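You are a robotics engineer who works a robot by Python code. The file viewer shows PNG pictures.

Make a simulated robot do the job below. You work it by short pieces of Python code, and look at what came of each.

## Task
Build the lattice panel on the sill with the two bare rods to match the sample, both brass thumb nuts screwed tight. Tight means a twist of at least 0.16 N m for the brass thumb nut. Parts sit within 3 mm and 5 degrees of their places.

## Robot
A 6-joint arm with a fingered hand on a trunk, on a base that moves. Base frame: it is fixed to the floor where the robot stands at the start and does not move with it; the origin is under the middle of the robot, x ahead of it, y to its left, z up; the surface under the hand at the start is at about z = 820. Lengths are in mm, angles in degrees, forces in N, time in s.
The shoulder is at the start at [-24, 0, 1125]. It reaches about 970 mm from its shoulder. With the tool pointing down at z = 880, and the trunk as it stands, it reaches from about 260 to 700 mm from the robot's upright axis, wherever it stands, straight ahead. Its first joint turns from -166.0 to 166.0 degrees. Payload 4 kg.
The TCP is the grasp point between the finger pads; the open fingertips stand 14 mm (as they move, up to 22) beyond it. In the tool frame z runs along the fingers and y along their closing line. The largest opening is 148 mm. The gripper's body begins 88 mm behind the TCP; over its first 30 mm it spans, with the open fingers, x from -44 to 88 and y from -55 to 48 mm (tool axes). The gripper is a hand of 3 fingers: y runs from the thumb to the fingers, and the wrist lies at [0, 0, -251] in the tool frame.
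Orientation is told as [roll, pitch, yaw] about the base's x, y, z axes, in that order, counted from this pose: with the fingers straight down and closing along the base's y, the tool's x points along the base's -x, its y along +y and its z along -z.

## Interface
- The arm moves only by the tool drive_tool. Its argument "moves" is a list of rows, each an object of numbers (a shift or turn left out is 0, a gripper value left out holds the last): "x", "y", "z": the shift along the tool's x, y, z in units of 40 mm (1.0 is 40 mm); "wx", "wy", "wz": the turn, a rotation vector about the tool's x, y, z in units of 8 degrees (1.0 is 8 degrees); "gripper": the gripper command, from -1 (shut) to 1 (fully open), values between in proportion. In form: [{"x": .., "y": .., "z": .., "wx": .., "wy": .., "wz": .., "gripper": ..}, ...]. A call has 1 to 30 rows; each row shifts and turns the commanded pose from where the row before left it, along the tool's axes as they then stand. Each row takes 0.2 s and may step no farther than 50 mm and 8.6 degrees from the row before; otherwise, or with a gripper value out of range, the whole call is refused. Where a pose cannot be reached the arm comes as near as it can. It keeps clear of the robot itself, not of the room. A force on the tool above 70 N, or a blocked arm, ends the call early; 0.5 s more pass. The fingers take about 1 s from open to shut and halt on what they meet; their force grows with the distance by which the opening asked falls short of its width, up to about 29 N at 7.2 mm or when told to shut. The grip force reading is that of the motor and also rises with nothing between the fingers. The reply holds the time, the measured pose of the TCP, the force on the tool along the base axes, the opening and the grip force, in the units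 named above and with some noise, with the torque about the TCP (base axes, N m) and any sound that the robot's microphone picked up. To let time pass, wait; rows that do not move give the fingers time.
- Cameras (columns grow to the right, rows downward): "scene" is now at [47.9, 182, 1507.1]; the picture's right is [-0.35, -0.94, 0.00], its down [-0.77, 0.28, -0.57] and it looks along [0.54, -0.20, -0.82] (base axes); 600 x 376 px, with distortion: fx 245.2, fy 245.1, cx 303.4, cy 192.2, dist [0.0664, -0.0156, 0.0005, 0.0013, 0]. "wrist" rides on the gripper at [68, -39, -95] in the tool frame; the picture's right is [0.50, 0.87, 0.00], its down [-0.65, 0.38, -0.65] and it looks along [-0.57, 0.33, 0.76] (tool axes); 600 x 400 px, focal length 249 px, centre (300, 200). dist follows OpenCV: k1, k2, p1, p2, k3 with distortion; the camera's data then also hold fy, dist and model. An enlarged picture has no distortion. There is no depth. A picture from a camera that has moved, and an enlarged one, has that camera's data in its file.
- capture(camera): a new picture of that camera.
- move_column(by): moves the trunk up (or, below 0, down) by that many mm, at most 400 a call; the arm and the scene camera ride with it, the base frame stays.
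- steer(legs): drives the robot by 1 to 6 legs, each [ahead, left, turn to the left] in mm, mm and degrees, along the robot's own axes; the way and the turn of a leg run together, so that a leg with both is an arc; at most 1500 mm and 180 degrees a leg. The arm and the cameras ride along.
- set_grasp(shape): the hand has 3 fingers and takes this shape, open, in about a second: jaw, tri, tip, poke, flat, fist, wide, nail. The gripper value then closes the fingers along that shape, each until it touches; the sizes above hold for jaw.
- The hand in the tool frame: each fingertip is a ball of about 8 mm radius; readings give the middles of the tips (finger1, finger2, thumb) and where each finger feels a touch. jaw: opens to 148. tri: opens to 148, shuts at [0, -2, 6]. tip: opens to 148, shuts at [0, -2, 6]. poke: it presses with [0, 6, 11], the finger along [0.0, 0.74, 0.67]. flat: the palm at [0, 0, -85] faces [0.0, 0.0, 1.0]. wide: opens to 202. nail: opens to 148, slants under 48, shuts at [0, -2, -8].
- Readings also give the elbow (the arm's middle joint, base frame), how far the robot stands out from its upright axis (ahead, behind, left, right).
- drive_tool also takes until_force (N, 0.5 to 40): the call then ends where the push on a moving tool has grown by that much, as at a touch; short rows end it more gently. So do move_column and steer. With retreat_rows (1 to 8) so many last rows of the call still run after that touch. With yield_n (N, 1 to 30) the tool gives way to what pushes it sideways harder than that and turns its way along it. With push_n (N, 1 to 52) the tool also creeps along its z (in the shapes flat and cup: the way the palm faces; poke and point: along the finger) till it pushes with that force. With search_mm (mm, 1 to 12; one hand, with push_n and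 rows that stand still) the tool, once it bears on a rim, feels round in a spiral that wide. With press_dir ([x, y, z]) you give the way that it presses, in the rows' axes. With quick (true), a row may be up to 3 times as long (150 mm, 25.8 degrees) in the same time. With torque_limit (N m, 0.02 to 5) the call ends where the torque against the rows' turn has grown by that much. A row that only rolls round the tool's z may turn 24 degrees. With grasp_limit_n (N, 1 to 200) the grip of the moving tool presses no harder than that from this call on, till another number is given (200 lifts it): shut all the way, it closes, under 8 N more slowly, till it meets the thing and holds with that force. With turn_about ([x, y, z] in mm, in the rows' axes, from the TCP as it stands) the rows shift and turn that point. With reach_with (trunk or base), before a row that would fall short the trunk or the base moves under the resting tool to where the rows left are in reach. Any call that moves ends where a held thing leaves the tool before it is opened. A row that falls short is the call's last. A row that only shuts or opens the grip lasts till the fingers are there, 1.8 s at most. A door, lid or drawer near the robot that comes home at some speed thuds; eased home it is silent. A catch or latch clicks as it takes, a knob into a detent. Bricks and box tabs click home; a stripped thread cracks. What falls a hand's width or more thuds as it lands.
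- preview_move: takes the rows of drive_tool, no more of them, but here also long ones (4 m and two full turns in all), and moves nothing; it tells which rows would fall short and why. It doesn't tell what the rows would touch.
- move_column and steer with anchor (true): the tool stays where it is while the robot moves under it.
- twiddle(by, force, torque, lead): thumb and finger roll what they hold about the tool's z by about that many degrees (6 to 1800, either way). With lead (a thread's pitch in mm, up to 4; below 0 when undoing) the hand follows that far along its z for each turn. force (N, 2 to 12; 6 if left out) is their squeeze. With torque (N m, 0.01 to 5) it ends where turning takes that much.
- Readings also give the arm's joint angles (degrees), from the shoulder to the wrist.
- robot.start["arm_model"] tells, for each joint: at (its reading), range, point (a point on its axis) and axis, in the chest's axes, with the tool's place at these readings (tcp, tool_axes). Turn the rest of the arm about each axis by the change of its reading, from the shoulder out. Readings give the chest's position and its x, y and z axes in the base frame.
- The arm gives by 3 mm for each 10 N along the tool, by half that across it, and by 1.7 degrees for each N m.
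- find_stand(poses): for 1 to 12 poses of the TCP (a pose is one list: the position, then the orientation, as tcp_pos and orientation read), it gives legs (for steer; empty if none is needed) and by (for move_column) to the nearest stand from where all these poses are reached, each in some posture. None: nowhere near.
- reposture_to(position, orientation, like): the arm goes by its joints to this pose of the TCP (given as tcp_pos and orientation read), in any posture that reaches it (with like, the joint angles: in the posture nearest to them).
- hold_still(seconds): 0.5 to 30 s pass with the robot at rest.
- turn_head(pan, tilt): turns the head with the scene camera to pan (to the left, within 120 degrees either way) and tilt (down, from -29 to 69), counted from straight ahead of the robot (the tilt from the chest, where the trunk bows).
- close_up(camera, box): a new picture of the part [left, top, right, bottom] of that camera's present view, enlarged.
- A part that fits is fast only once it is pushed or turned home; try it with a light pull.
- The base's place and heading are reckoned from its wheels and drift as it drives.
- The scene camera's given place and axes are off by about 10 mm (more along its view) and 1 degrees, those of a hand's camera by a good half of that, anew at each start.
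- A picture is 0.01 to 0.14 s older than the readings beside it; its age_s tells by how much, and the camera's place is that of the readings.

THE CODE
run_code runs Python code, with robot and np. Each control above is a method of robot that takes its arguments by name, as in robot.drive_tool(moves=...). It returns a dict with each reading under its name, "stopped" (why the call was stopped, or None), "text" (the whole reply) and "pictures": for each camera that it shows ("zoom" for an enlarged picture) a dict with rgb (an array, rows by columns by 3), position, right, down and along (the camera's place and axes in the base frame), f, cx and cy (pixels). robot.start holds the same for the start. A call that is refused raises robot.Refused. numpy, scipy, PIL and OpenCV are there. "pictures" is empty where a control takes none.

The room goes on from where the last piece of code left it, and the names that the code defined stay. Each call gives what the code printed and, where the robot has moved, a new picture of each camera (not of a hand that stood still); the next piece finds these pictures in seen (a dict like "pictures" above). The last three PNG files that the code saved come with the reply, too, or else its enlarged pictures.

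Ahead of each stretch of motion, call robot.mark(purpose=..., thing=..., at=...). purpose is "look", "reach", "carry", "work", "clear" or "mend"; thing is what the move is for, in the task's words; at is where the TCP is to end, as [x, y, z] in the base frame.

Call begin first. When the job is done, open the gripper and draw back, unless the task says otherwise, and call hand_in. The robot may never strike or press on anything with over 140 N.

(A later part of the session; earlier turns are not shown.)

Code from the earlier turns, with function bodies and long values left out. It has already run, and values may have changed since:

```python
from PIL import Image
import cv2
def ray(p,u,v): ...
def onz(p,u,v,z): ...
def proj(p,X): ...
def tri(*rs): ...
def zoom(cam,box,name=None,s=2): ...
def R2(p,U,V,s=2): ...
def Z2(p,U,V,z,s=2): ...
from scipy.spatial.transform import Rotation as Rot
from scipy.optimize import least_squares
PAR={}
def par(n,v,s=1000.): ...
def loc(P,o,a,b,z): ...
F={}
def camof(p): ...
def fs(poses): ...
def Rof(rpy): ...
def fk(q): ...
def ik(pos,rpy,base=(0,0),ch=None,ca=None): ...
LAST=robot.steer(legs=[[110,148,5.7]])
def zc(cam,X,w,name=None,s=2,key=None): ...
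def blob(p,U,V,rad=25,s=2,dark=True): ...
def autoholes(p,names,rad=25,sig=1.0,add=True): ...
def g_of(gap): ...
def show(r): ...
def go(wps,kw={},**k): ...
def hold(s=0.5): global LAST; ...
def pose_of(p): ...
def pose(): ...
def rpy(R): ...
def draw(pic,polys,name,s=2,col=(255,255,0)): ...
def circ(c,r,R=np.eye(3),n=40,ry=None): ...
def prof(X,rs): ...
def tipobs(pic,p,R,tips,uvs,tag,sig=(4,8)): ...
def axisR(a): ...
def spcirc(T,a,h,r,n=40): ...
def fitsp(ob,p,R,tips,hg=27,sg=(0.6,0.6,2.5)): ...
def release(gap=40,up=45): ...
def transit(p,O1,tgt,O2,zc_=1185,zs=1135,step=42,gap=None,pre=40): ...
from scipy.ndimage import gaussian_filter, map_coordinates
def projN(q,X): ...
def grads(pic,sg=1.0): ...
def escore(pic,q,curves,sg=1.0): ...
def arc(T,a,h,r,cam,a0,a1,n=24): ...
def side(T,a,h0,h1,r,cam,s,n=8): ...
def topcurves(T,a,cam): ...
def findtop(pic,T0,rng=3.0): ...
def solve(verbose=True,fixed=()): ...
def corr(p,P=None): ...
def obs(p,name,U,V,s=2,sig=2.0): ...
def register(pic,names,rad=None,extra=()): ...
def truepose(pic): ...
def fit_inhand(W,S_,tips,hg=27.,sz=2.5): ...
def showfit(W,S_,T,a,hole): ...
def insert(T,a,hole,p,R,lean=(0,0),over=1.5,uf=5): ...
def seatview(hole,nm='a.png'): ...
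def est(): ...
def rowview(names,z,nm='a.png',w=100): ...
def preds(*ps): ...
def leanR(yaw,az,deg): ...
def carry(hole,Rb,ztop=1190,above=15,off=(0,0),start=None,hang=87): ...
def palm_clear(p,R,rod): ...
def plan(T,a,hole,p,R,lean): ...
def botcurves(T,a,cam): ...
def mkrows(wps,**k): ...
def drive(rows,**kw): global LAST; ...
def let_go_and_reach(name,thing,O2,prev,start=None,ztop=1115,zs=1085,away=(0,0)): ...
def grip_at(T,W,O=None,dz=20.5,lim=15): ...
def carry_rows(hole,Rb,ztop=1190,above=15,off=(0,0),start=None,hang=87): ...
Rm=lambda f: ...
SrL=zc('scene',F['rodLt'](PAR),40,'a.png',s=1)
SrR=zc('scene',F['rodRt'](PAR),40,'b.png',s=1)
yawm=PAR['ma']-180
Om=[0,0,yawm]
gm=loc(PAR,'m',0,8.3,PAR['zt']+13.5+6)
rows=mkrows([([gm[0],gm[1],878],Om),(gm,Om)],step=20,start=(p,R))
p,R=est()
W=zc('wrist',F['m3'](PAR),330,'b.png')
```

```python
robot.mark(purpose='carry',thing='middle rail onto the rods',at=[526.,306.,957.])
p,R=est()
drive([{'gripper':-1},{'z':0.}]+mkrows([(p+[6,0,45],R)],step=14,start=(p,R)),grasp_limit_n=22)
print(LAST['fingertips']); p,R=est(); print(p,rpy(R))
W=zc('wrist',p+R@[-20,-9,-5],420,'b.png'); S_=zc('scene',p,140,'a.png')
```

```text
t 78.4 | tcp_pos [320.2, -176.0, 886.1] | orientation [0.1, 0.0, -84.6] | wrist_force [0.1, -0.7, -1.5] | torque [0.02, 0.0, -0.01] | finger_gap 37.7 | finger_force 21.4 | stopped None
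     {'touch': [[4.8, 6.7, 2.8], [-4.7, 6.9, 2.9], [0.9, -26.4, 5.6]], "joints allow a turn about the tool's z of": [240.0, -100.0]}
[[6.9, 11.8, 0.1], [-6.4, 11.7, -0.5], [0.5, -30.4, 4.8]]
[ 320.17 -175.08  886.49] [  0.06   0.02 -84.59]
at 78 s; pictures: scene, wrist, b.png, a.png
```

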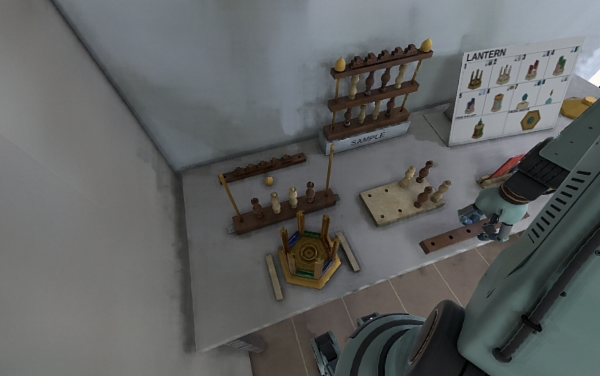

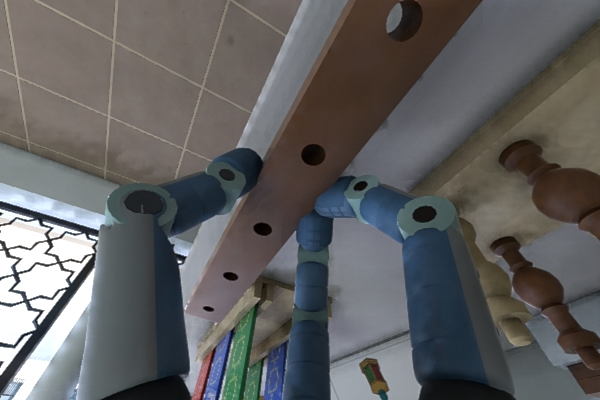

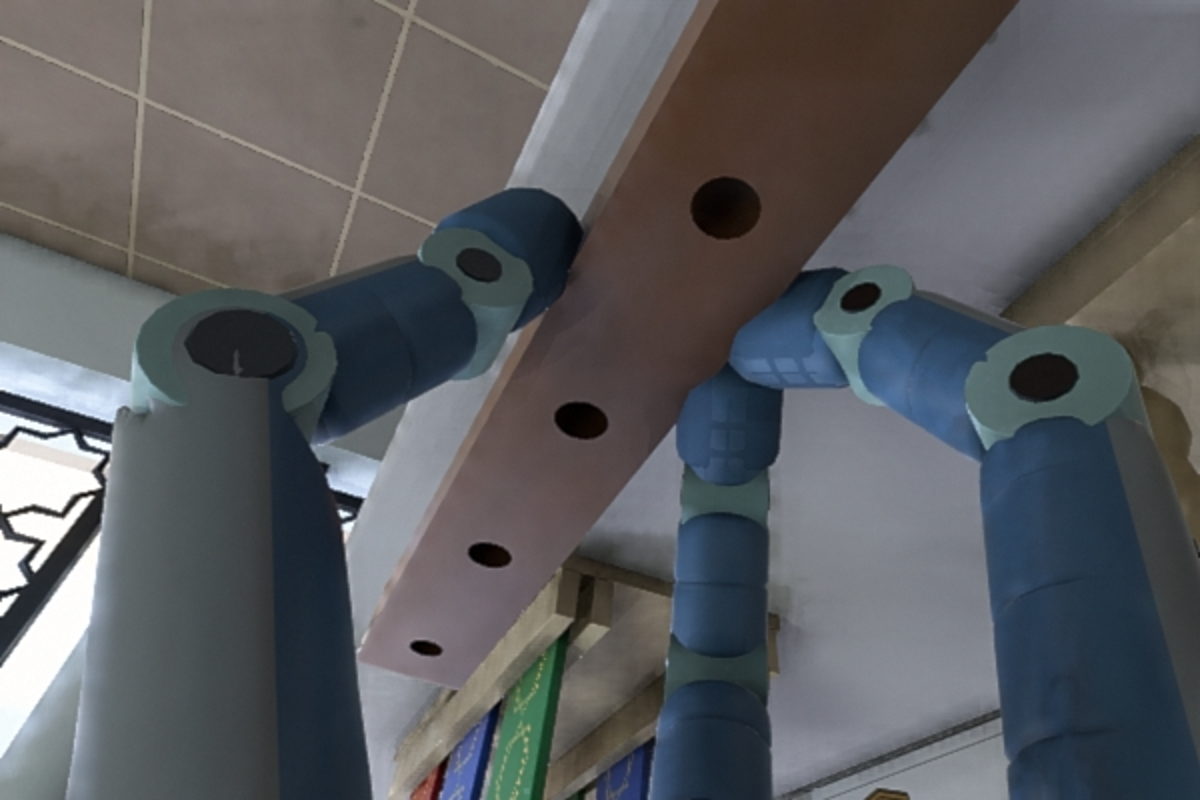

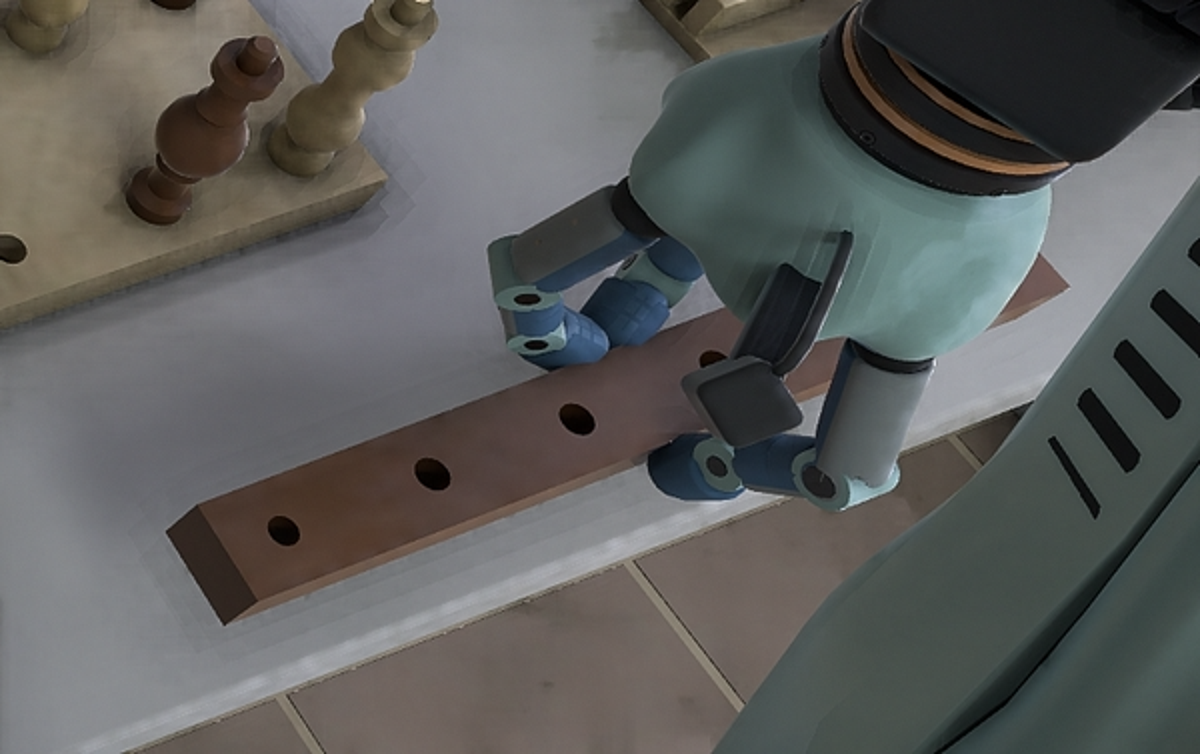

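```python
def line(A,B,n=20): return np.linspace(np.array(A,float),np.array(B,float),n)
def lcirc(a,r,z=0,n=28,a0=0,a1=360):
    t=np.radians(np.linspace(a0,a1,n)); return np.c_[a+r*np.cos(t),r*np.sin(t),np.full(n,z)]
# rail frame: x to the left along it, y toward the robot, z up, origin at the middle of its top
def Rrail(yaw): return Rot.from_euler('z',yaw,degrees=True).as_matrix()
def edgefit(views,c0,Rr0,sig=(3,3,3,3,3,3),wins=(10,5,3,2),verbose=True):
    x=np.zeros(6)
    def tf(x,C): return c0+x[:3]+C@(Rr0@Rot.from_rotvec(np.radians(x[3:])).as_matrix()).T
    for win in wins:
        data=[]
        for pic,curves in views:
            q=corr(pic); gx,gy=grads(pic,1.0); H,Wd=pic['rgb'].shape[:2]; L=[];Q=[];N=[]
            for C in curves:
                uv=projN(q,tf(x,C)); t=np.gradient(uv,axis=0); t/=np.linalg.norm(t,axis=1)[:,None]+1e-9; n=np.c_[t[:,1],-t[:,0]]
                s=np.arange(-win,win+.01,.25); pts=uv[:,None]+s[None,:,None]*n[:,None]; co=[pts[...,1]-.5,pts[...,0]-.5]
                e=np.sqrt(sum((map_coordinates(gx[c],co,order=1)*n[:,0:1]+map_coordinates(gy[c],co,order=1)*n[:,1:2])**2 for c in range(3)))
                j=(e*np.exp(-.5*(s/win)**2*1.0)).argmax(1); ii=np.arange(len(j))
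                for _ in range(4):
                    jl=np.clip(j-1,0,len(s)-1); jr=np.clip(j+1,0,len(s)-1); j=np.where(e[ii,jl]>e[ii,j],jl,np.where(e[ii,jr]>e[ii,j],jr,j))
                ok=(e[ii,j]>.02)&(j>0)&(j<len(s)-1)&(uv[:,0]>4)&(uv[:,0]<Wd-4)&(uv[:,1]>4)&(uv[:,1]<H-4)
                L.append(C[ok]);Q.append(pts[ii,j][ok]);N.append(n[ok])
            data.append((q,np.vstack(L),np.vstack(Q),np.vstack(N)))
        f=lambda x: np.r_[np.concatenate([((projN(q,tf(x,L))-Q)*N).sum(1)/.7 for q,L,Q,N in data]),x/sig]
        S=least_squares(f,x,loss='cauchy',f_scale=max(1,win/3)); x=S.x
    sd=np.sqrt(np.diag(np.linalg.inv(S.jac.T@S.jac)))
    Rr=Rr0@Rot.from_rotvec(np.radians(x[3:])).as_matrix()
    if verbose: print('fit dx',x,'sd',sd,'median res px',np.median(abs(S.fun[:-6]))*.7,'n',len(S.fun))
    return c0+x[:3],Rr
pt,rd,mw,ml,mh=PAR['pitch'],PAR['rod'],PAR['mw'],PAR['ml'],PAR['mh']
HOLES=[(rd,4.6),(1.5*pt,5.25),(.5*pt,5.25),(-.5*pt,5.25),(-1.5*pt,5.25),(-rd,4.6)]
CW=[lcirc(a_,r_) for a_,r_ in HOLES[1:]]+[line([85,mw,0],[20,mw,0]),line([-30,mw,0],[-ml+3,mw,0]),line([80,-mw,0],[18,-mw,0]),line([-30,-mw,0],[-ml+3,-mw,0]),line([-ml,mw-2,0],[-ml,-mw+2,0],10),line([85,mw,-mh],[20,mw,-mh]),line([-40,mw,-mh],[-ml+10,mw,-mh])]
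def wviews(p,R):
    return [zc('wrist',p+R@[x_,-9,-5],w_) for x_,w_ in ((62,230),(5,230),(-100,170))]
Ws=wviews(p,R); pc,Rc=pose_of(Ws[0])
c,Rr=edgefit([(q,CW) for q in Ws],pc+Rc@[0,-9.8,-5],Rrail(rpy(Rc)[2]+180),sig=(3,3,3,5,2,2))
def showrail(pics,curves,c,Rr,nm,s=1):
    ims=[draw(q,[c+C@Rr.T for C in curves],nm,s=s) for q in pics]; Image.fromarray(np.vstack(ims)).save(nm)
showrail(Ws,CW,c,Rr,'a.png')
def eul(Rr): return Rot.from_matrix(Rr).as_euler('xyz',degrees=True)
cH=Rc.T@(c-pc); RH=Rc.T@Rr; print('in hand',cH,'rail roll,pitch,yaw',eul(Rr))
CS=[lcirc(a_,r_) for a_,r_ in HOLES[:3]]+[line([ml,mw,0],[20,mw,0]),line([ml,-mw,0],[20,-mw,0]),line([ml,mw,-mh],[20,mw,-mh]),line([ml,mw,0],[ml,-mw,0]),line([ml,mw,-mh],[ml,-mw,-mh]),line([ml,-mw,0],[ml,-mw,-mh]),line([-ml,mw,0],[-ml,-mw,0])]
draw(S_,[c+C@Rr.T for C in CS],'b.png');
```

```text
fit dx [-0.47  0.05  0.63 -3.28  0.06  0.32] sd [0.02 0.03 0.04 0.07 0.02 0.01] median res px 0.24549514681135584 n 316
in hand [  0.09 -10.26  -5.63] rail roll,pitch,yaw [-3.28  0.07 95.75]
at 78 s; pictures: a.png, b.png
```

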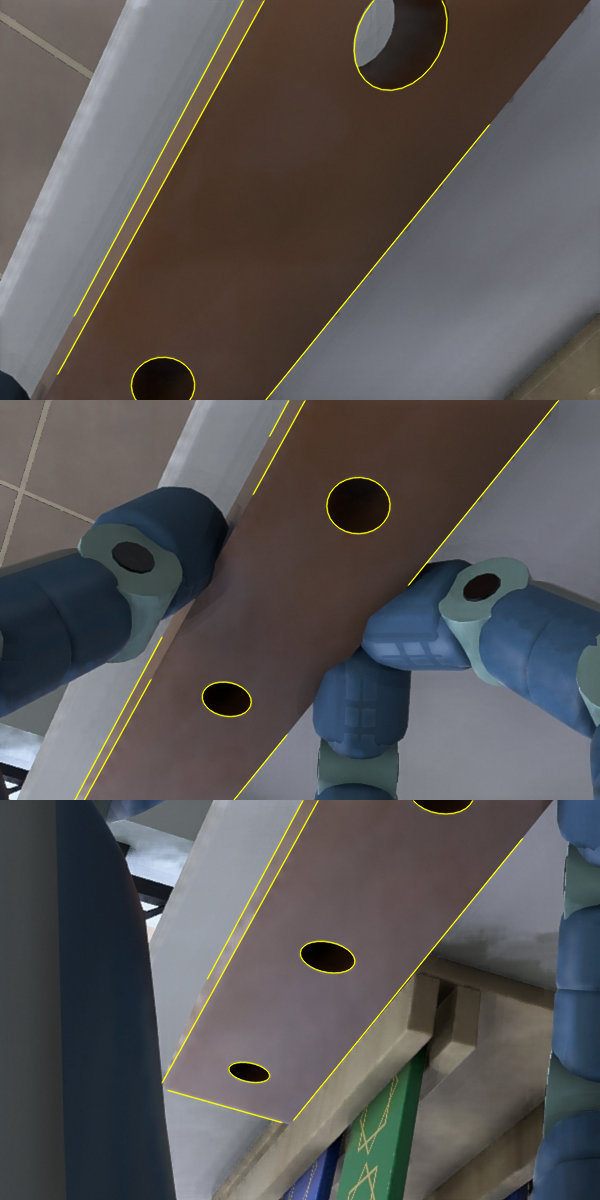

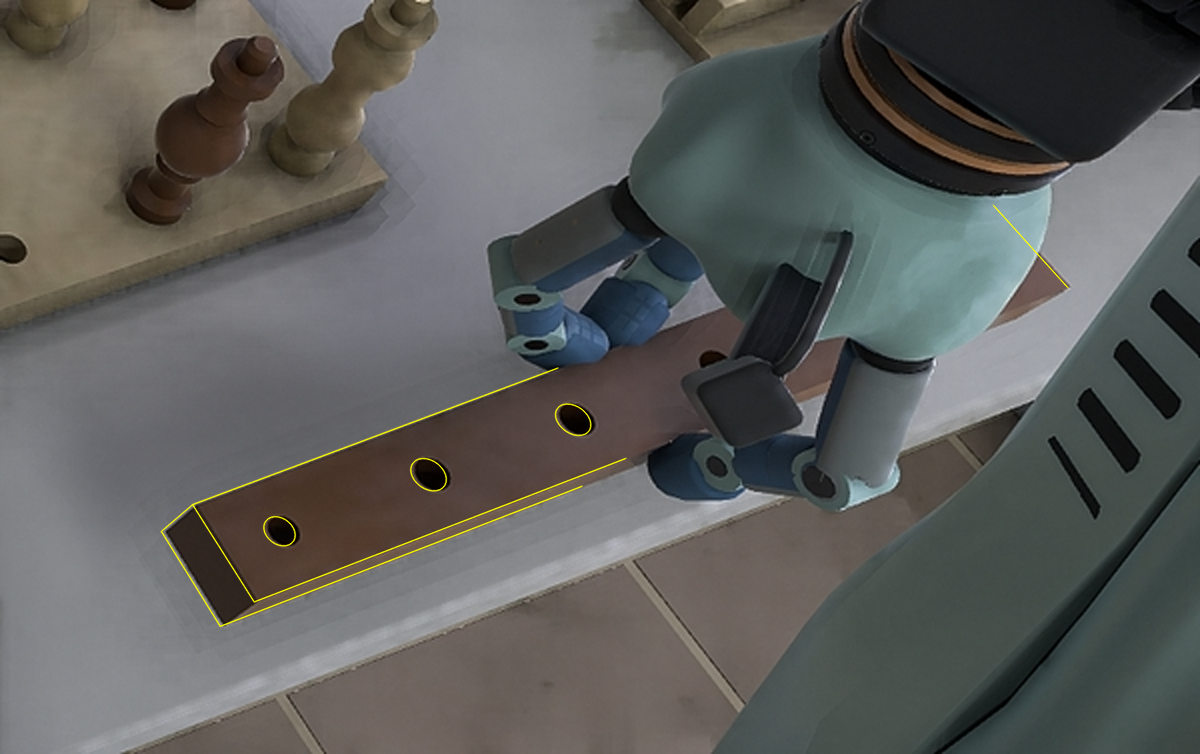

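```python
def tool_for(c,Rr): 
    R=Rr@RH.T; return c-R@cH,R
ztip=F['rodLt'](PAR)[2]; Rs=Rrail(PAR['sa'])
ph,Rh=tool_for(loc(PAR,'s',0,0,ztip+8+mh),Rs); print(ph,rpy(Rh))
p,R=est()
w=[([p[0]+8,p[1]+5,985],R),([420,-40,1135],Rh),([ph[0]-8,ph[1]-25,1135],Rh),([ph[0],ph[1],1122],Rh),(ph,Rh)]
rows=mkrows(w,step=32,start=(p,R)); print(len(rows),robot.preview_move(moves=rows)['text'])
drive(rows+[{'z':0.}]); p,R=est(); print(p-ph,rpy(R),LAST['fingertips'])
Ws=wviews(p,R); pc,Rc=pose_of(Ws[0])
c,Rr=edgefit([(q,CW) for q in Ws],pc+Rc@cH,Rc@RH); print('rail',c,eul(Rr),'in hand',Rc.T@(c-pc),np.degrees(Rot.from_matrix(RH.T@Rc.T@Rr).as_rotvec()))
SL=zc('scene',c+Rr@[110,0,-15],70); SR=zc('scene',c+Rr@[-110,0,-15],70)
def rodlines(n): 
    X=F[n](PAR); return [circ(X,2.9),circ(X-[0,0,3],4),circ(X-[0,0,60],4)]
CS=[lcirc(a_,r_) for a_,r_ in HOLES]+[line([ml,mw,0],[-ml,mw,0]),line([ml,-mw,0],[-ml,-mw,0]),line([ml,mw,-mh],[-ml,mw,-mh]),line([ml,mw,0],[ml,-mw,0]),line([-ml,mw,0],[-ml,-mw,0])]
draw(SL,[c+C@Rr.T for C in CS]+rodlines('rodLt'),'a.png'); draw(SR,[c+C@Rr.T for C in CS]+rodlines('rodRt'),'b.png');
```

```text
[ 528.2   306.48 1101.05] [ -3.26   0.08 -85.01]
24 every row is in reach
fingertips at the last pose, as now bent (base frame): [[539.0, 316.0, 1101.0], [540.0, 303.0, 1101.0], [497.0, 306.0, 1098.0]]
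t 83.6 | tcp_pos [528.2, 307.5, 1100.9] | orientation [-3.1, -0.1, -84.8] | wrist_force [0.4, -0.4, -1.0] | torque [0.0, -0.02, 0.03] | finger_gap 37.7 | finger_force 22.1 | stopped None
     {'touch': [[5.0, 7.0, 2.6], [-5.5, 7.1, 3.4], [-0.2, -26.0, 5.3]], "joints allow a turn about the tool's z of": [150.0, -180.0]}
[-0.71  0.82 -0.06] [ -3.09  -0.11 -84.74] [[7.8, 10.6, 0.0], [-5.8, 11.2, 0.0], [0.2, -30.4, 6.4]]
fit dx [-0.32 -0.19 -0.07 -0.1  -0.22  0.13] sd [0.02 0.03 0.05 0.07 0.02 0.01] median res px 0.25076907920874825 n 315
rail [ 516.55  306.1  1107.2 ] [-0.28 -0.02 95.77] in hand [ -0.07 -10.59  -5.54] [-0.1  -0.22  0.13]
at 84 s; pictures: scene, wrist, a.png, b.png
```

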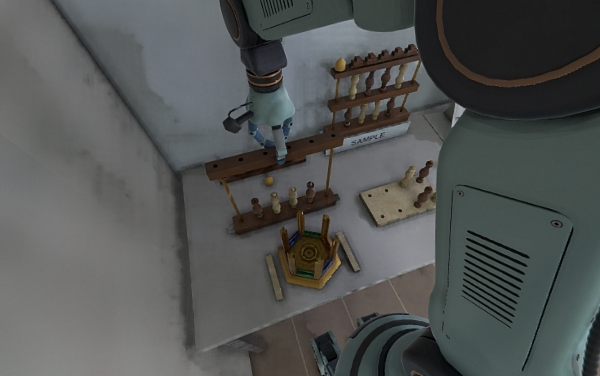

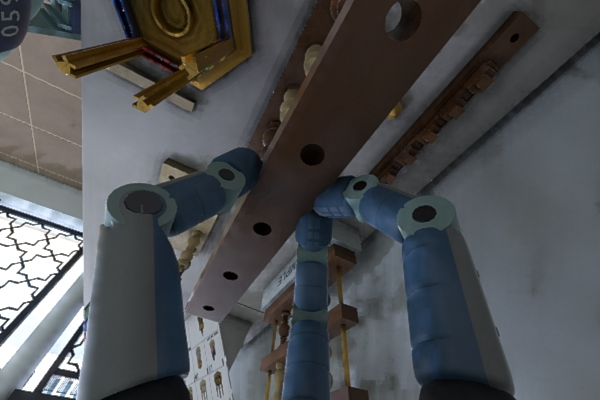

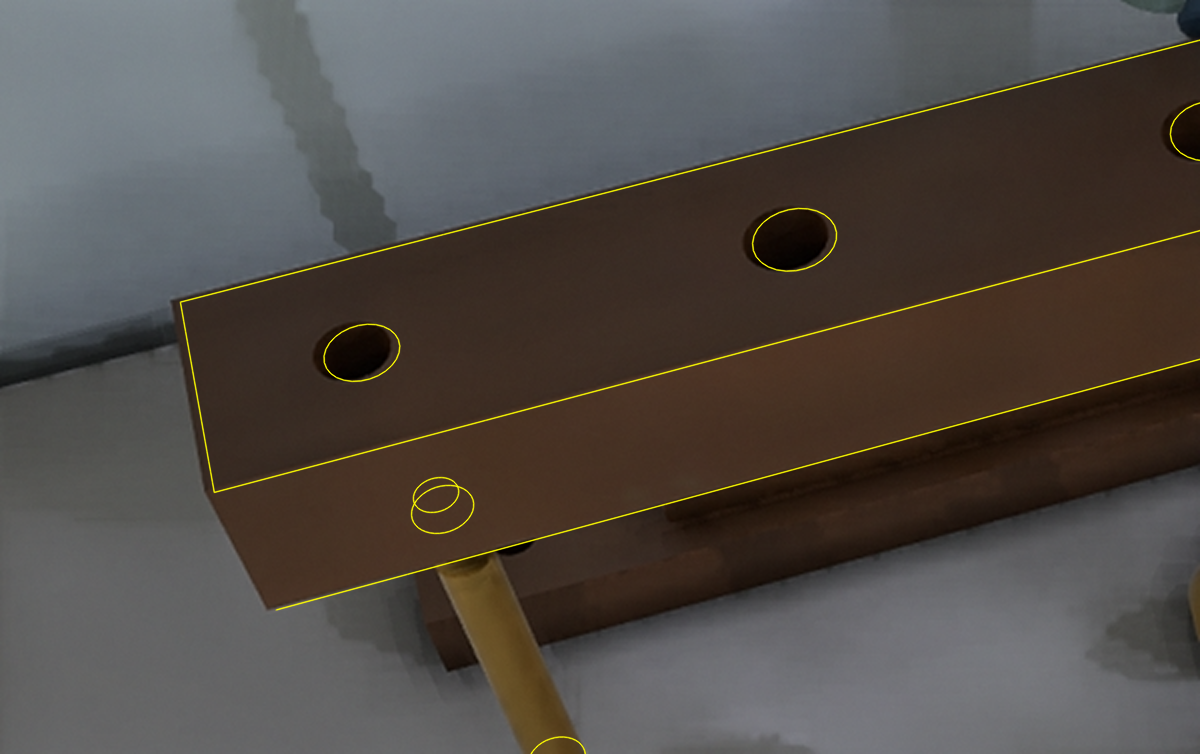

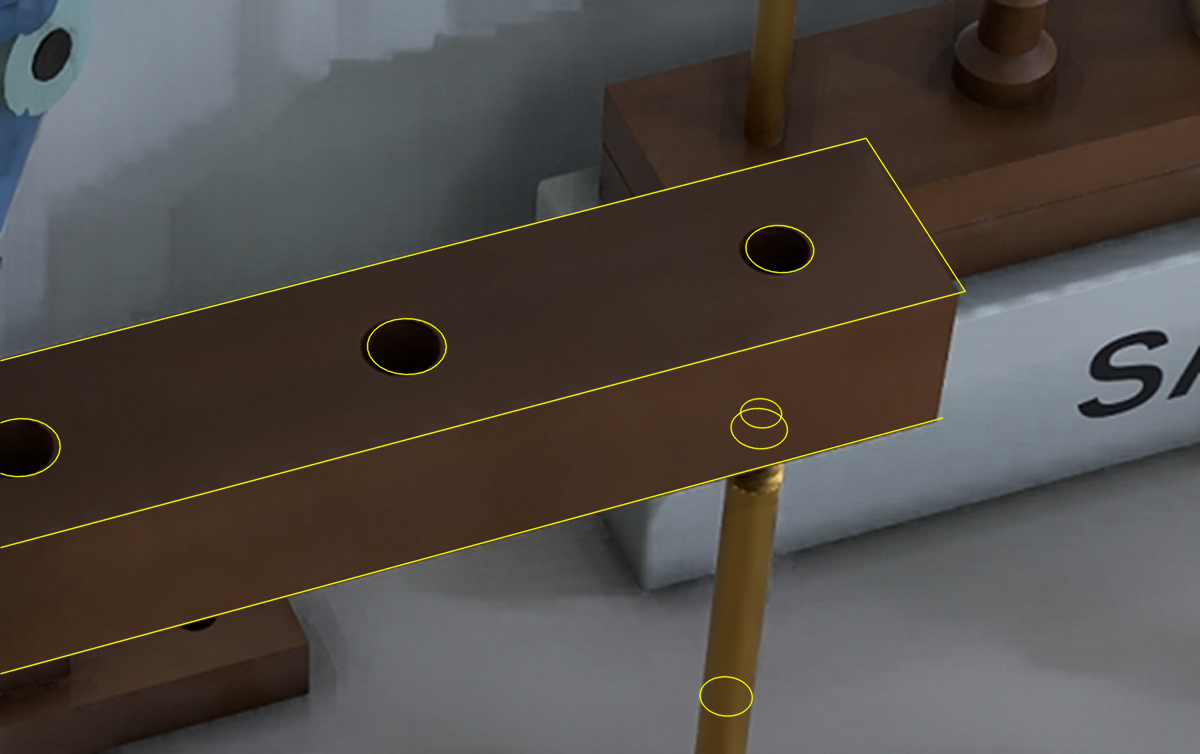

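```python
def rodcurves(q,z0,z1):
    "silhouette lines of both rods in the sill's frame (origin at tip height)"
    c0=loc(PAR,'s',0,0,ztip); cam=Rs.T@(q['position']-c0); out=[]
    for s in (1,-1):
        d=cam[:2]-[s*rd,0]; d/=np.linalg.norm(d); e=np.array([-d[1],d[0]])
        for t in (1,-1): out.append(line([*(np.array([s*rd,0])+t*4*e),z0],[*(np.array([s*rd,0])+t*4*e),z1],30))
    return out
CS2=[lcirc(a_,r_) for a_,r_ in HOLES if abs(a_)>50]+sum([[line([s*(ml-2),mw,0],[s*55,mw,0]),line([s*(ml-2),-mw,0],[s*55,-mw,0]),line([s*(ml-2),mw,-mh],[s*55,mw,-mh]),line([s*ml,mw-2,0],[s*ml,-mw+2,0],10)] for s in (1,-1)],[])
def measure_rail(c,Rr,SL,SR,CS2,hgt,z0=-22,z1=-70):
    c1,R1=edgefit([(SL,CS2),(SR,CS2)],c,Rr,sig=(3,3,3,.3,.3,.5),wins=(6,4,2))
    c2,R2_=edgefit([(SL,CS2),(SR,CS2)],c,Rr,sig=(3,3,.01,.1,.01,.5),wins=(6,4,2))
    cs,Rs_=edgefit([(q,rodcurves(corr(q),z0,z1)) for q in (SL,SR)],loc(PAR,'s',0,0,ztip),Rs,sig=(.05,1,.01,.01,.01,.01),wins=(4,3,2))
    for nm,(c_,R_) in dict(wrist=(c,Rr),free=(c1,R1),zfixed=(c2,R2_)).items():
        print(nm,c_,eul(R_),'hole-tip (along, toward robot, up): L',Rs.T@(c_+R_@[rd,0,-hgt]-(cs+Rs_@[rd,0,0])),'R',Rs.T@(c_+R_@[-rd,0,-hgt]-(cs+Rs_@[-rd,0,0])))
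    return (c1,R1),(c2,R2_),(cs,Rs_)
f1_,f2_,fs_=measure_rail(c,Rr,SL,SR,CS2,mh)
print(SL['position'],SL['along'],SrL['position'],SrL['along'])
Wt=zc('wrist',F['topR'](PAR),150,'a.png'); preds(Wt)
```

```text
fit dx [-0.35  1.    0.56  0.09 -0.01 -0.12] sd [0.12 0.05 0.13 0.11 0.08 0.07] median res px 0.25849771021340645 n 257
fit dx [ 0.17  1.11  0.   -0.01  0.22 -0.35] sd [0.03 0.05 0.01 0.08 0.06 0.06] median res px 0.2731658351613784 n 257
fit dx [-0.14 -0.07  0.    0.   -0.   -0.  ] sd [0.11 0.04 0.01 0.01 0.01 0.01] median res px 0.5043972156005446 n 109
wrist [ 516.55  306.1  1107.2 ] [-0.28 -0.02 95.77] hole-tip (along, toward robot, up): L [0.63 2.54 7.97] R [0.63 0.36 7.9 ]
free [ 516.2   307.11 1107.76] [-0.2  -0.03 95.65] hole-tip (along, toward robot, up): L [1.66 2.54 8.57] R [1.67 0.94 8.43]
zfixed [ 516.72  307.22 1107.2 ] [-0.29  0.21 95.42] hole-tip (along, toward robot, up): L [1.63 1.43 7.46] R [1.63 0.91 8.43]
[ 130.4  337.1 1507.1] [ 0.55 -0.14 -0.82] [ 130.3  337.  1507.1] [ 0.55 -0.14 -0.82]
{'topR': [600, 400]}
at 84 s; pictures: a.png
```

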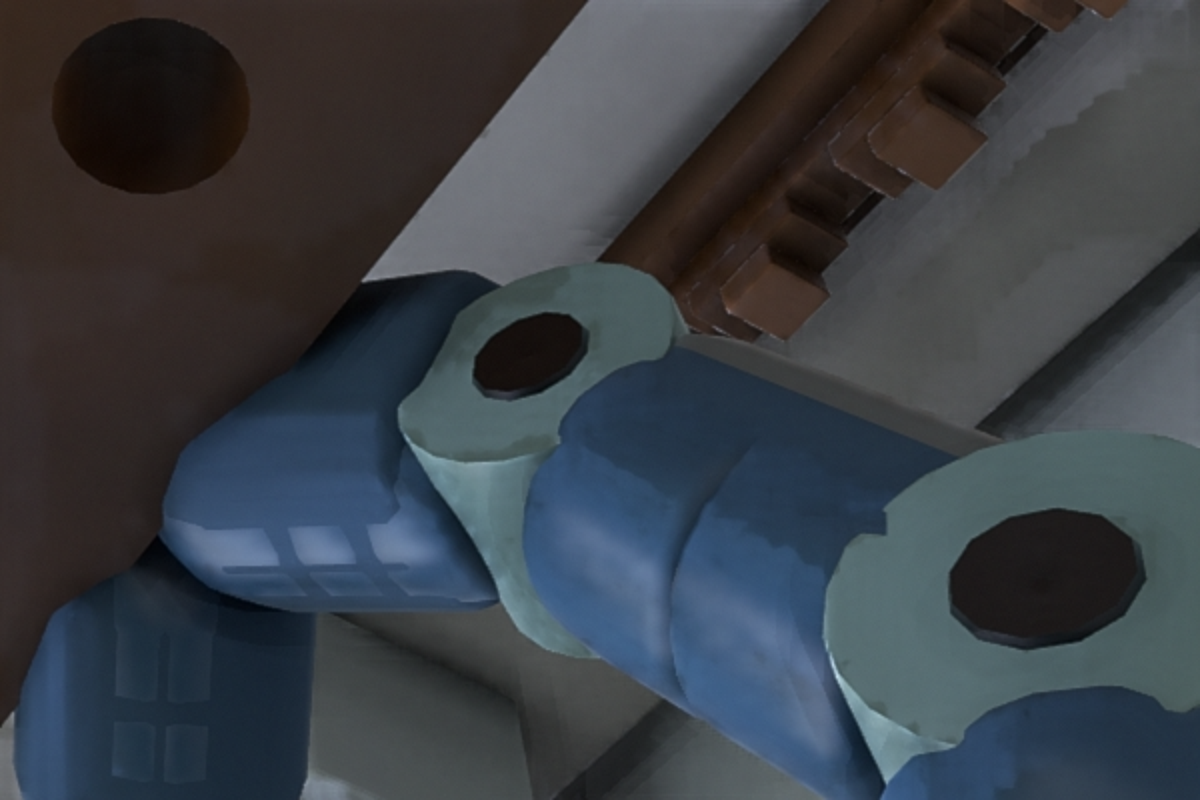

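```python
def move_rail(c,Rr,c2,Rr2,**k):
    "rows that take the held rail from pose (c,Rr) to (c2,Rr2)"
    return mkrows([tool_for(c2,Rr2)],start=tool_for(c,Rr),**k)
cH=Rc.T@(c-pc); RH=Rc.T@Rr
cnow=np.array([516.4,307.1,1107.55]); Rnow=Rot.from_euler('xyz',[-.24,-.02,95.68],degrees=True).as_matrix()
ctg=fs_[0]+[0,0,3+mh]
drive(move_rail(cnow,Rnow,ctg,Rs,step=3,ease=False)+[{'z':0.}])
def remeasure(hgt,CWx,CSx,z0=-22):
    global cH,RH
    p,R=est(); Ws=wviews(p,R); pc,Rc=pose_of(Ws[0])
    c,Rr=edgefit([(q,CWx) for q in Ws],pc+Rc@cH,Rc@RH); print('change in hand',Rc.T@(c-pc)-cH,np.degrees(Rot.from_matrix(RH.T@Rc.T@Rr).as_rotvec()))
    cH=Rc.T@(c-pc); RH=Rc.T@Rr
    SL=zc('scene',c+Rr@[110,0,-15],70); SR=zc('scene',c+Rr@[-110,0,-15],70)
    out=measure_rail(c,Rr,SL,SR,CSx,hgt,z0=z0,z1=z0-50); c1,R1=out[0]
    A=draw(SL,[c1+C@R1.T for C in CSx]+rodlines('rodLt'),'a.png',s=1); B=draw(SR,[c1+C@R1.T for C in CSx]+rodlines('rodRt'),'a.png',s=1); Image.fromarray(np.hstack([A,B])).save('a.png')
    return (c,Rr),out[0],out[2]
def edgefit(views,c0,Rr0,sig=(3,3,3,3,3,3),wins=(10,5,3,2),verbose=True):
    x=np.zeros(6)
    def tf(x,C): return c0+x[:3]+C@(Rr0@Rot.from_rotvec(np.radians(x[3:])).as_matrix()).T
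    for win in wins:
        data=[]
        for pic,curves in views:
            q=corr(pic); gx,gy=grads(pic,1.0); H,Wd=pic['rgb'].shape[:2]; L=[];Q=[];N=[]
            for C in curves:
                uv=projN(q,tf(x,C)); t=np.gradient(uv,axis=0); t/=np.linalg.norm(t,axis=1)[:,None]+1e-9; n=np.c_[t[:,1],-t[:,0]]
                s=np.arange(-win,win+.01,.2); pts=uv[:,None]+s[None,:,None]*n[:,None]; co=[pts[...,1]-.5,pts[...,0]-.5]
                e=np.sqrt(sum((map_coordinates(gx[c],co,order=1)*n[:,0:1]+map_coordinates(gy[c],co,order=1)*n[:,1:2])**2 for c in range(3)))
                j=(e*np.exp(-.5*(s/win)**2*1.0)).argmax(1); ii=np.arange(len(j))
                for _ in range(5):
                    jl=np.clip(j-1,0,len(s)-1); jr=np.clip(j+1,0,len(s)-1); j=np.where(e[ii,jl]>e[ii,j],jl,np.where(e[ii,jr]>e[ii,j],jr,j))
                ok=(e[ii,j]>.02)&(j>0)&(j<len(s)-1)&(uv[:,0]>4)&(uv[:,0]<Wd-4)&(uv[:,1]>4)&(uv[:,1]<H-4)
                L.append(C[ok]);Q.append(pts[ii,j][ok]);N.append(n[ok])
            data.append((q,np.vstack(L),np.vstack(Q),np.vstack(N)))
        fsz=max(1,win/3)
        def f(x):
            r=np.concatenate([((projN(q,tf(x,L))-Q)*N).sum(1)/.7 for q,L,Q,N in data])
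            return np.r_[np.sign(r)*fsz*np.sqrt(np.log1p((r/fsz)**2)),x/sig]
        S=least_squares(f,x); x=S.x
    Rr=Rr0@Rot.from_rotvec(np.radians(x[3:])).as_matrix()
    if verbose: print('  fit dx',x,'median res px',round(np.median(abs(S.fun[:-6]))*.7,2),'n',len(S.fun))
    return c0+x[:3],Rr
fw,f1_,fs_=remeasure(mh,CW,CS2,z0=-27)
```

```text
t 84.3 | tcp_pos [527.6, 305.6, 1096.3] | orientation [-3.5, 0.2, -85.3] | wrist_force [-0.9, 0.4, -1.1] | torque [0.0, -0.01, 0.03] | finger_gap 37.7 | finger_force 22.3 | stopped None
     {'touch': [[4.7, 7.5, 3.4], [-5.5, 7.2, 3.2], [0.1, -26.2, 4.0]], "joints allow a turn about the tool's z of": [150.0, -180.0]}
  fit dx [-0.    0.01  0.01  0.    0.03 -0.01] median res px 0.21 n 315
change in hand [ 0.01 -0.   -0.01] [ 0.    0.03 -0.01]
  fit dx [-0.09 -0.1   0.74  0.06 -0.05  0.01] median res px 0.22 n 255
  fit dx [ 0.6  -0.07  0.01  0.01  0.01 -0.04] median res px 0.37 n 255
  fit dx [-0.02 -0.13  0.    0.    0.   -0.  ] median res px 0.53 n 104
wrist [ 517.42  305.69 1102.67] [ 0.24 -0.27 95.17] hole-tip (along, toward robot, up): L [0.31 0.63 4.05] R [0.32 1.28 2.77]
free [ 517.33  305.59 1103.41] [ 0.3  -0.32 95.18] hole-tip (along, toward robot, up): L [0.24 0.78 4.9 ] R [0.25 1.37 3.4 ]
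zfixed [ 518.02  305.62 1102.67] [ 0.24 -0.27 95.13] hole-tip (along, toward robot, up): L [ 0.18 -0.05  4.04] R [0.19 0.78 2.79]
at 84 s; pictures: scene, wrist, a.png
```

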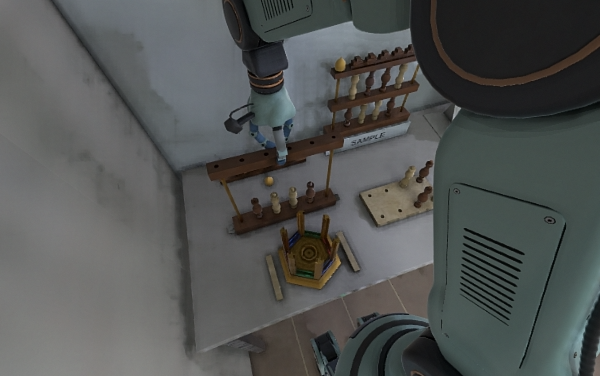

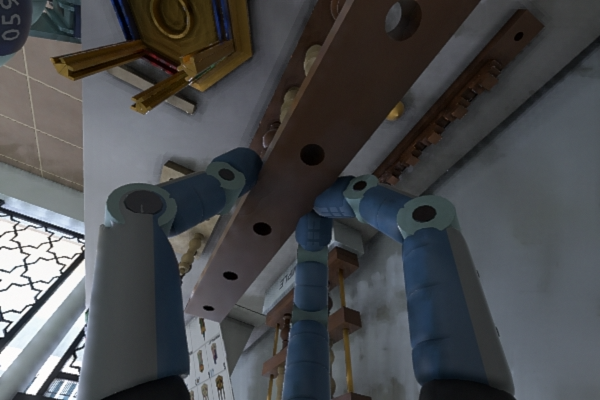

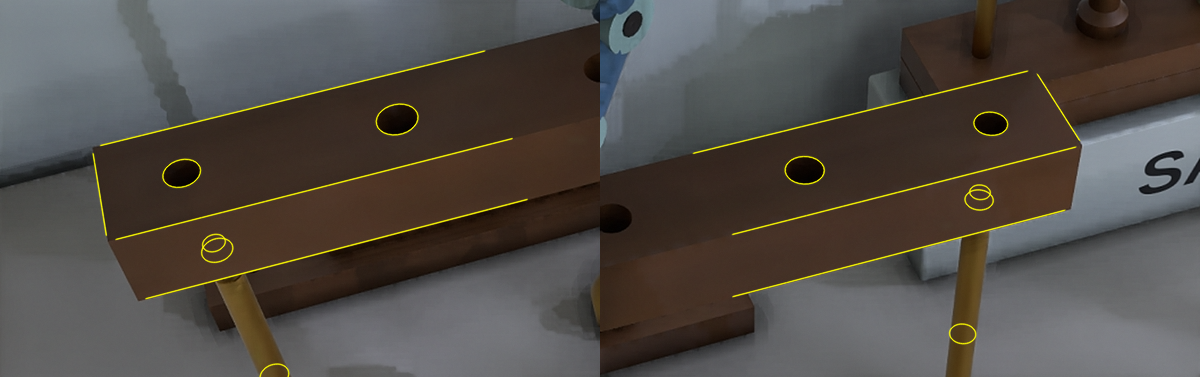

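```python
c,Rr=fw
c1=c+Rs@[-.2,-.8,-1.5]; c2=c1+[0,0,-13]
rows=move_rail(c,Rr,c1,Rr,step=3,ease=False)+move_rail(c1,Rr,c2,Rr,step=2,ease=False)
drive(rows,until_force=2.5)
fw,f1_,fs_=remeasure(mh,CW,CS2,z0=-40)
```

```text
t 86.2 | tcp_pos [529.8, 306.8, 1081.5] | orientation [-3.5, 0.2, -85.2] | wrist_force [0.4, 0.9, -1.0] | torque [-0.01, -0.04, 0.0] | finger_gap 37.8 | finger_force 22.2 | stopped None
     {'touch': [[5.1, 7.1, 2.9], [-4.6, 6.7, 3.2], [-0.5, -25.8, 4.6]], "joints allow a turn about the tool's z of": [150.0, -180.0]}
  fit dx [-0.12 -0.04  0.01 -0.05 -0.13 -0.04] median res px 0.21 n 316
change in hand [-0.03 -0.12  0.  ] [-0.05 -0.13 -0.04]
  fit dx [-1.33  0.14  1.22  0.1  -0.1   0.23] median res px 0.21 n 258
  fit dx [-0.22  0.27  0.01  0.01  0.    0.12] median res px 0.48 n 256
  fit dx [-0.02  0.09  0.    0.    0.   -0.  ] median res px 0.52 n 104
wrist [ 519.59  306.07 1087.23] [ 0.12 -0.37 95.03] hole-tip (along, toward robot, up): L [  0.31  -1.92 -11.15] R [  0.32  -0.62 -12.91]
free [ 518.26  306.2  1088.45] [ 0.22 -0.47 95.26] hole-tip (along, toward robot, up): L [ 0.61 -0.03 -9.7 ] R [  0.62   0.19 -11.91]
zfixed [ 519.37  306.34 1087.24] [ 0.14 -0.37 95.16] hole-tip (along, toward robot, up): L [  0.6   -1.43 -11.15] R [  0.61  -0.71 -12.89]
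at 86 s; pictures: scene, wrist, a.png
```

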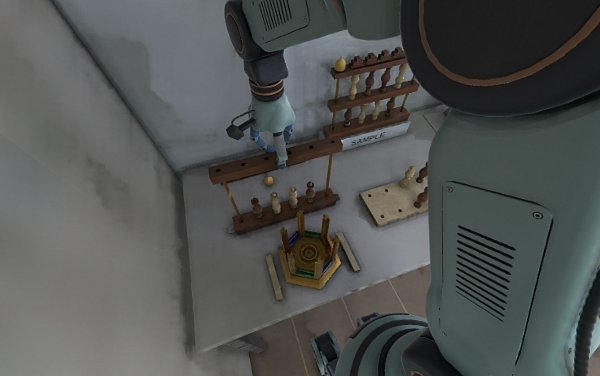

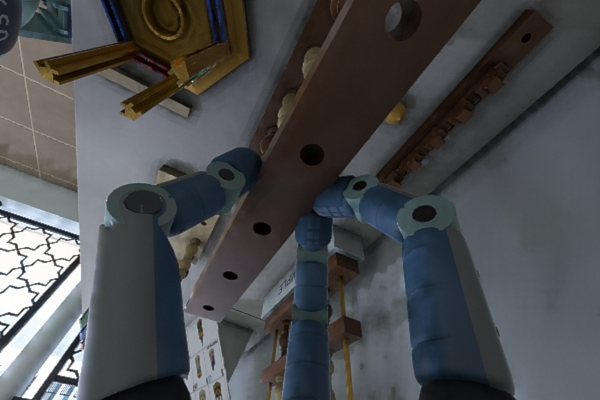

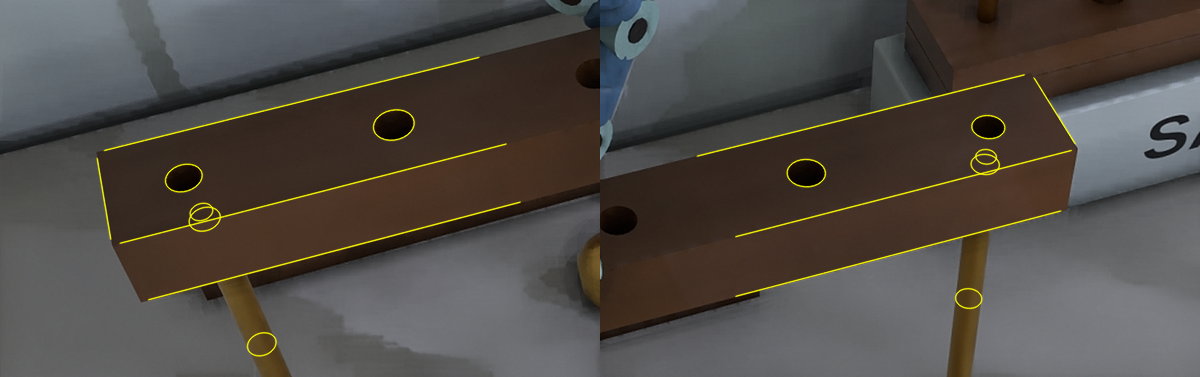

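```python
c,Rr=f1_; zpin=F['h1'](PAR)[2]+PAR['sp']
c1=np.r_[fs_[0][:2],zpin+3+mh]; c2=c1+[0,0,-3-11-2]
cm=c*.7+c1*.3; cm[:2]=c1[:2]
rows=move_rail(c,Rr,cm,Rs,step=12,ease=False)+move_rail(cm,Rs,c1,Rs,step=12,ease=False)+move_rail(c1,Rs,c2,Rs,step=2.5,ease=False)
print(len(rows)); drive(rows,until_force=6)
p,R=est(); Ws=wviews(p,R); pc,Rc=pose_of(Ws[0])
c,Rr=edgefit([(q,CW) for q in Ws],pc+Rc@cH,Rc@RH); print('change in hand',Rc.T@(c-pc)-cH,np.degrees(Rot.from_matrix(RH.T@Rc.T@Rr).as_rotvec()))
print(c,eul(Rr),'seat',zpin-11+mh)
S_=zc('scene',c+[0,0,-30],130,'a.png')
```

```text
17
t 91.7 | tcp_pos [530.5, 306.0, 970.9] | orientation [-3.3, -0.6, -85.4] | wrist_force [0.2, 2.2, -1.3] | torque [0.06, -0.02, -0.06] | finger_gap 37.8 | finger_force 22.1 | stopped stopped in row 12: the force on the tool changed by as much as was asked; the commanded pose now lies on the row's line, as far along as the tool got
     {'touch': [[5.1, 6.1, 4.3], [-4.9, 5.9, 4.5], [-0.2, -27.4, 5.3]], "joints allow a turn about the tool's z of": [150.0, -180.0], 'stopped in row 12': "the force on the tool changed by as much as was asked; the commanded pose now lies on the row's line, as far along as the tool got"}
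  fit dx [-0.71  0.02 -0.03  0.49 -1.74 -0.09] median res px 0.21 n 305
change in hand [ 0.08 -0.7   0.07] [ 0.49 -1.74 -0.09]
[518.42 304.02 976.43] [ 0.3  -1.42 95.07] seat 961.4588107194792
at 92 s; pictures: scene, wrist, a.png
```

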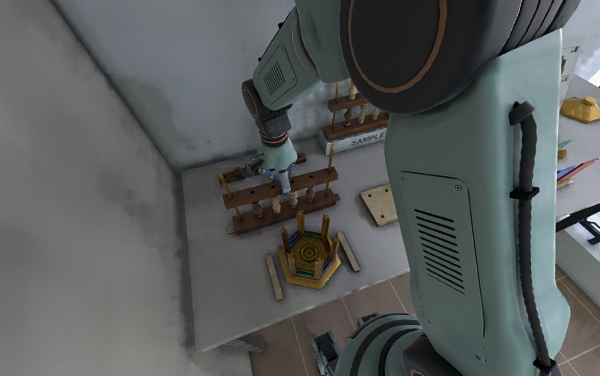

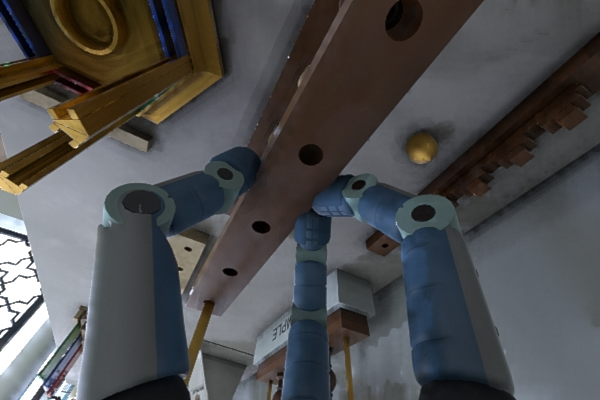

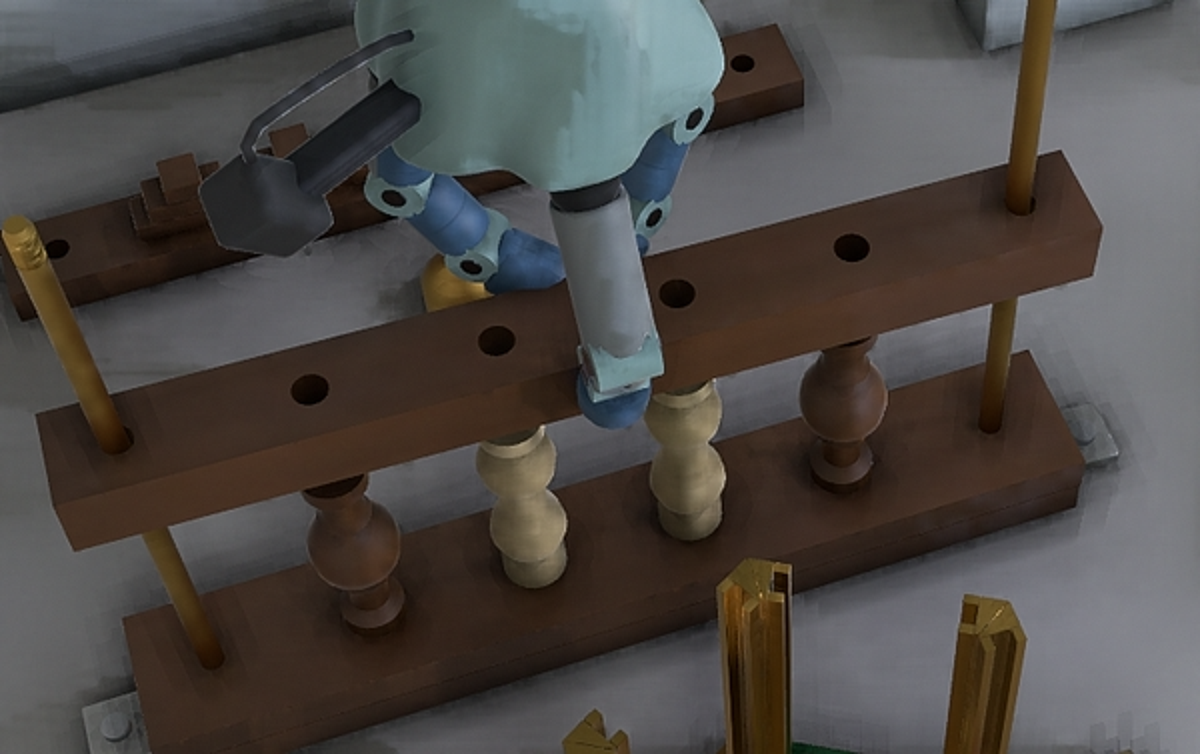

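```python
cH=Rc.T@(c-pc); RH=Rc.T@Rr
SL=zc('scene',c+Rr@[110,0,-15],65); SR=zc('scene',c+Rr@[-110,0,-15],65)
c1,R1=edgefit([(SL,CS2),(SR,CS2)],c,Rr,sig=(3,3,1,.3,.3,.5),wins=(8,4,2)); print(c1,eul(R1),Rs.T@(c1-loc(PAR,'s',0,0,c1[2])))
cn=c1+Rs@[-.5,-.7,0]   # where the hand would hold it with no load from the rods
ca=loc(PAR,'s',0,0,zpin+2+mh); cb=ca+[0,0,-2-11-2]
rows=move_rail(cn,R1,ca,Rs,step=2,rstep=.8,ease=False)+[{'z':0.}]+move_rail(ca,Rs,cb,Rs,step=2.2,ease=False)
drive(rows,until_force=6)
p,R=est(); Ws=wviews(p,R); pc,Rc=pose_of(Ws[0])
c,Rr=edgefit([(q,CW) for q in Ws],pc+Rc@cH,Rc@RH); print('change in hand',Rc.T@(c-pc)-cH,np.degrees(Rot.from_matrix(RH.T@Rc.T@Rr).as_rotvec()))
print(c,eul(Rr),'seat',zpin-11+mh)
S_=zc('scene',c+[0,0,-30],130,'a.png')
```

```text
fit dx [ 0.03  0.78  0.26  0.22 -0.08 -0.06] median res px 0.2 n 244
[518.45 304.8  976.69] [ 0.52 -1.5  95.02] [-0.91 -0.06  0.  ]
t 94.4 | tcp_pos [529.2, 306.6, 956.2] | orientation [-2.6, -1.9, -84.8] | wrist_force [0.2, -0.2, -0.1] | torque [0.01, 0.02, 0.0] | finger_gap 37.5 | finger_force 22.5 | stopped stopped in row 10: the force on the tool changed by as much as was asked; the commanded pose now lies on the row's line, as far along as the tool got
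     {'touch': [[4.0, 7.3, 1.8], [-4.0, 7.4, 3.6], [0.2, -26.0, 5.3]], "joints allow a turn about the tool's z of": [150.0, -190.0], 'stopped in row 10': "the force on the tool changed by as much as was asked; the commanded pose now lies on the row's line, as far along as the tool got"}
  fit dx [ 0.89 -0.09  0.21 -0.14  0.26 -0.01] median res px 0.2 n 306
change in hand [-0.18  0.86 -0.25] [-0.14  0.26 -0.01]
[518.46 304.72 962.3 ] [-0.41 -0.07 95.51] seat 961.4588107194792
at 94 s; pictures: scene, wrist, a.png
```

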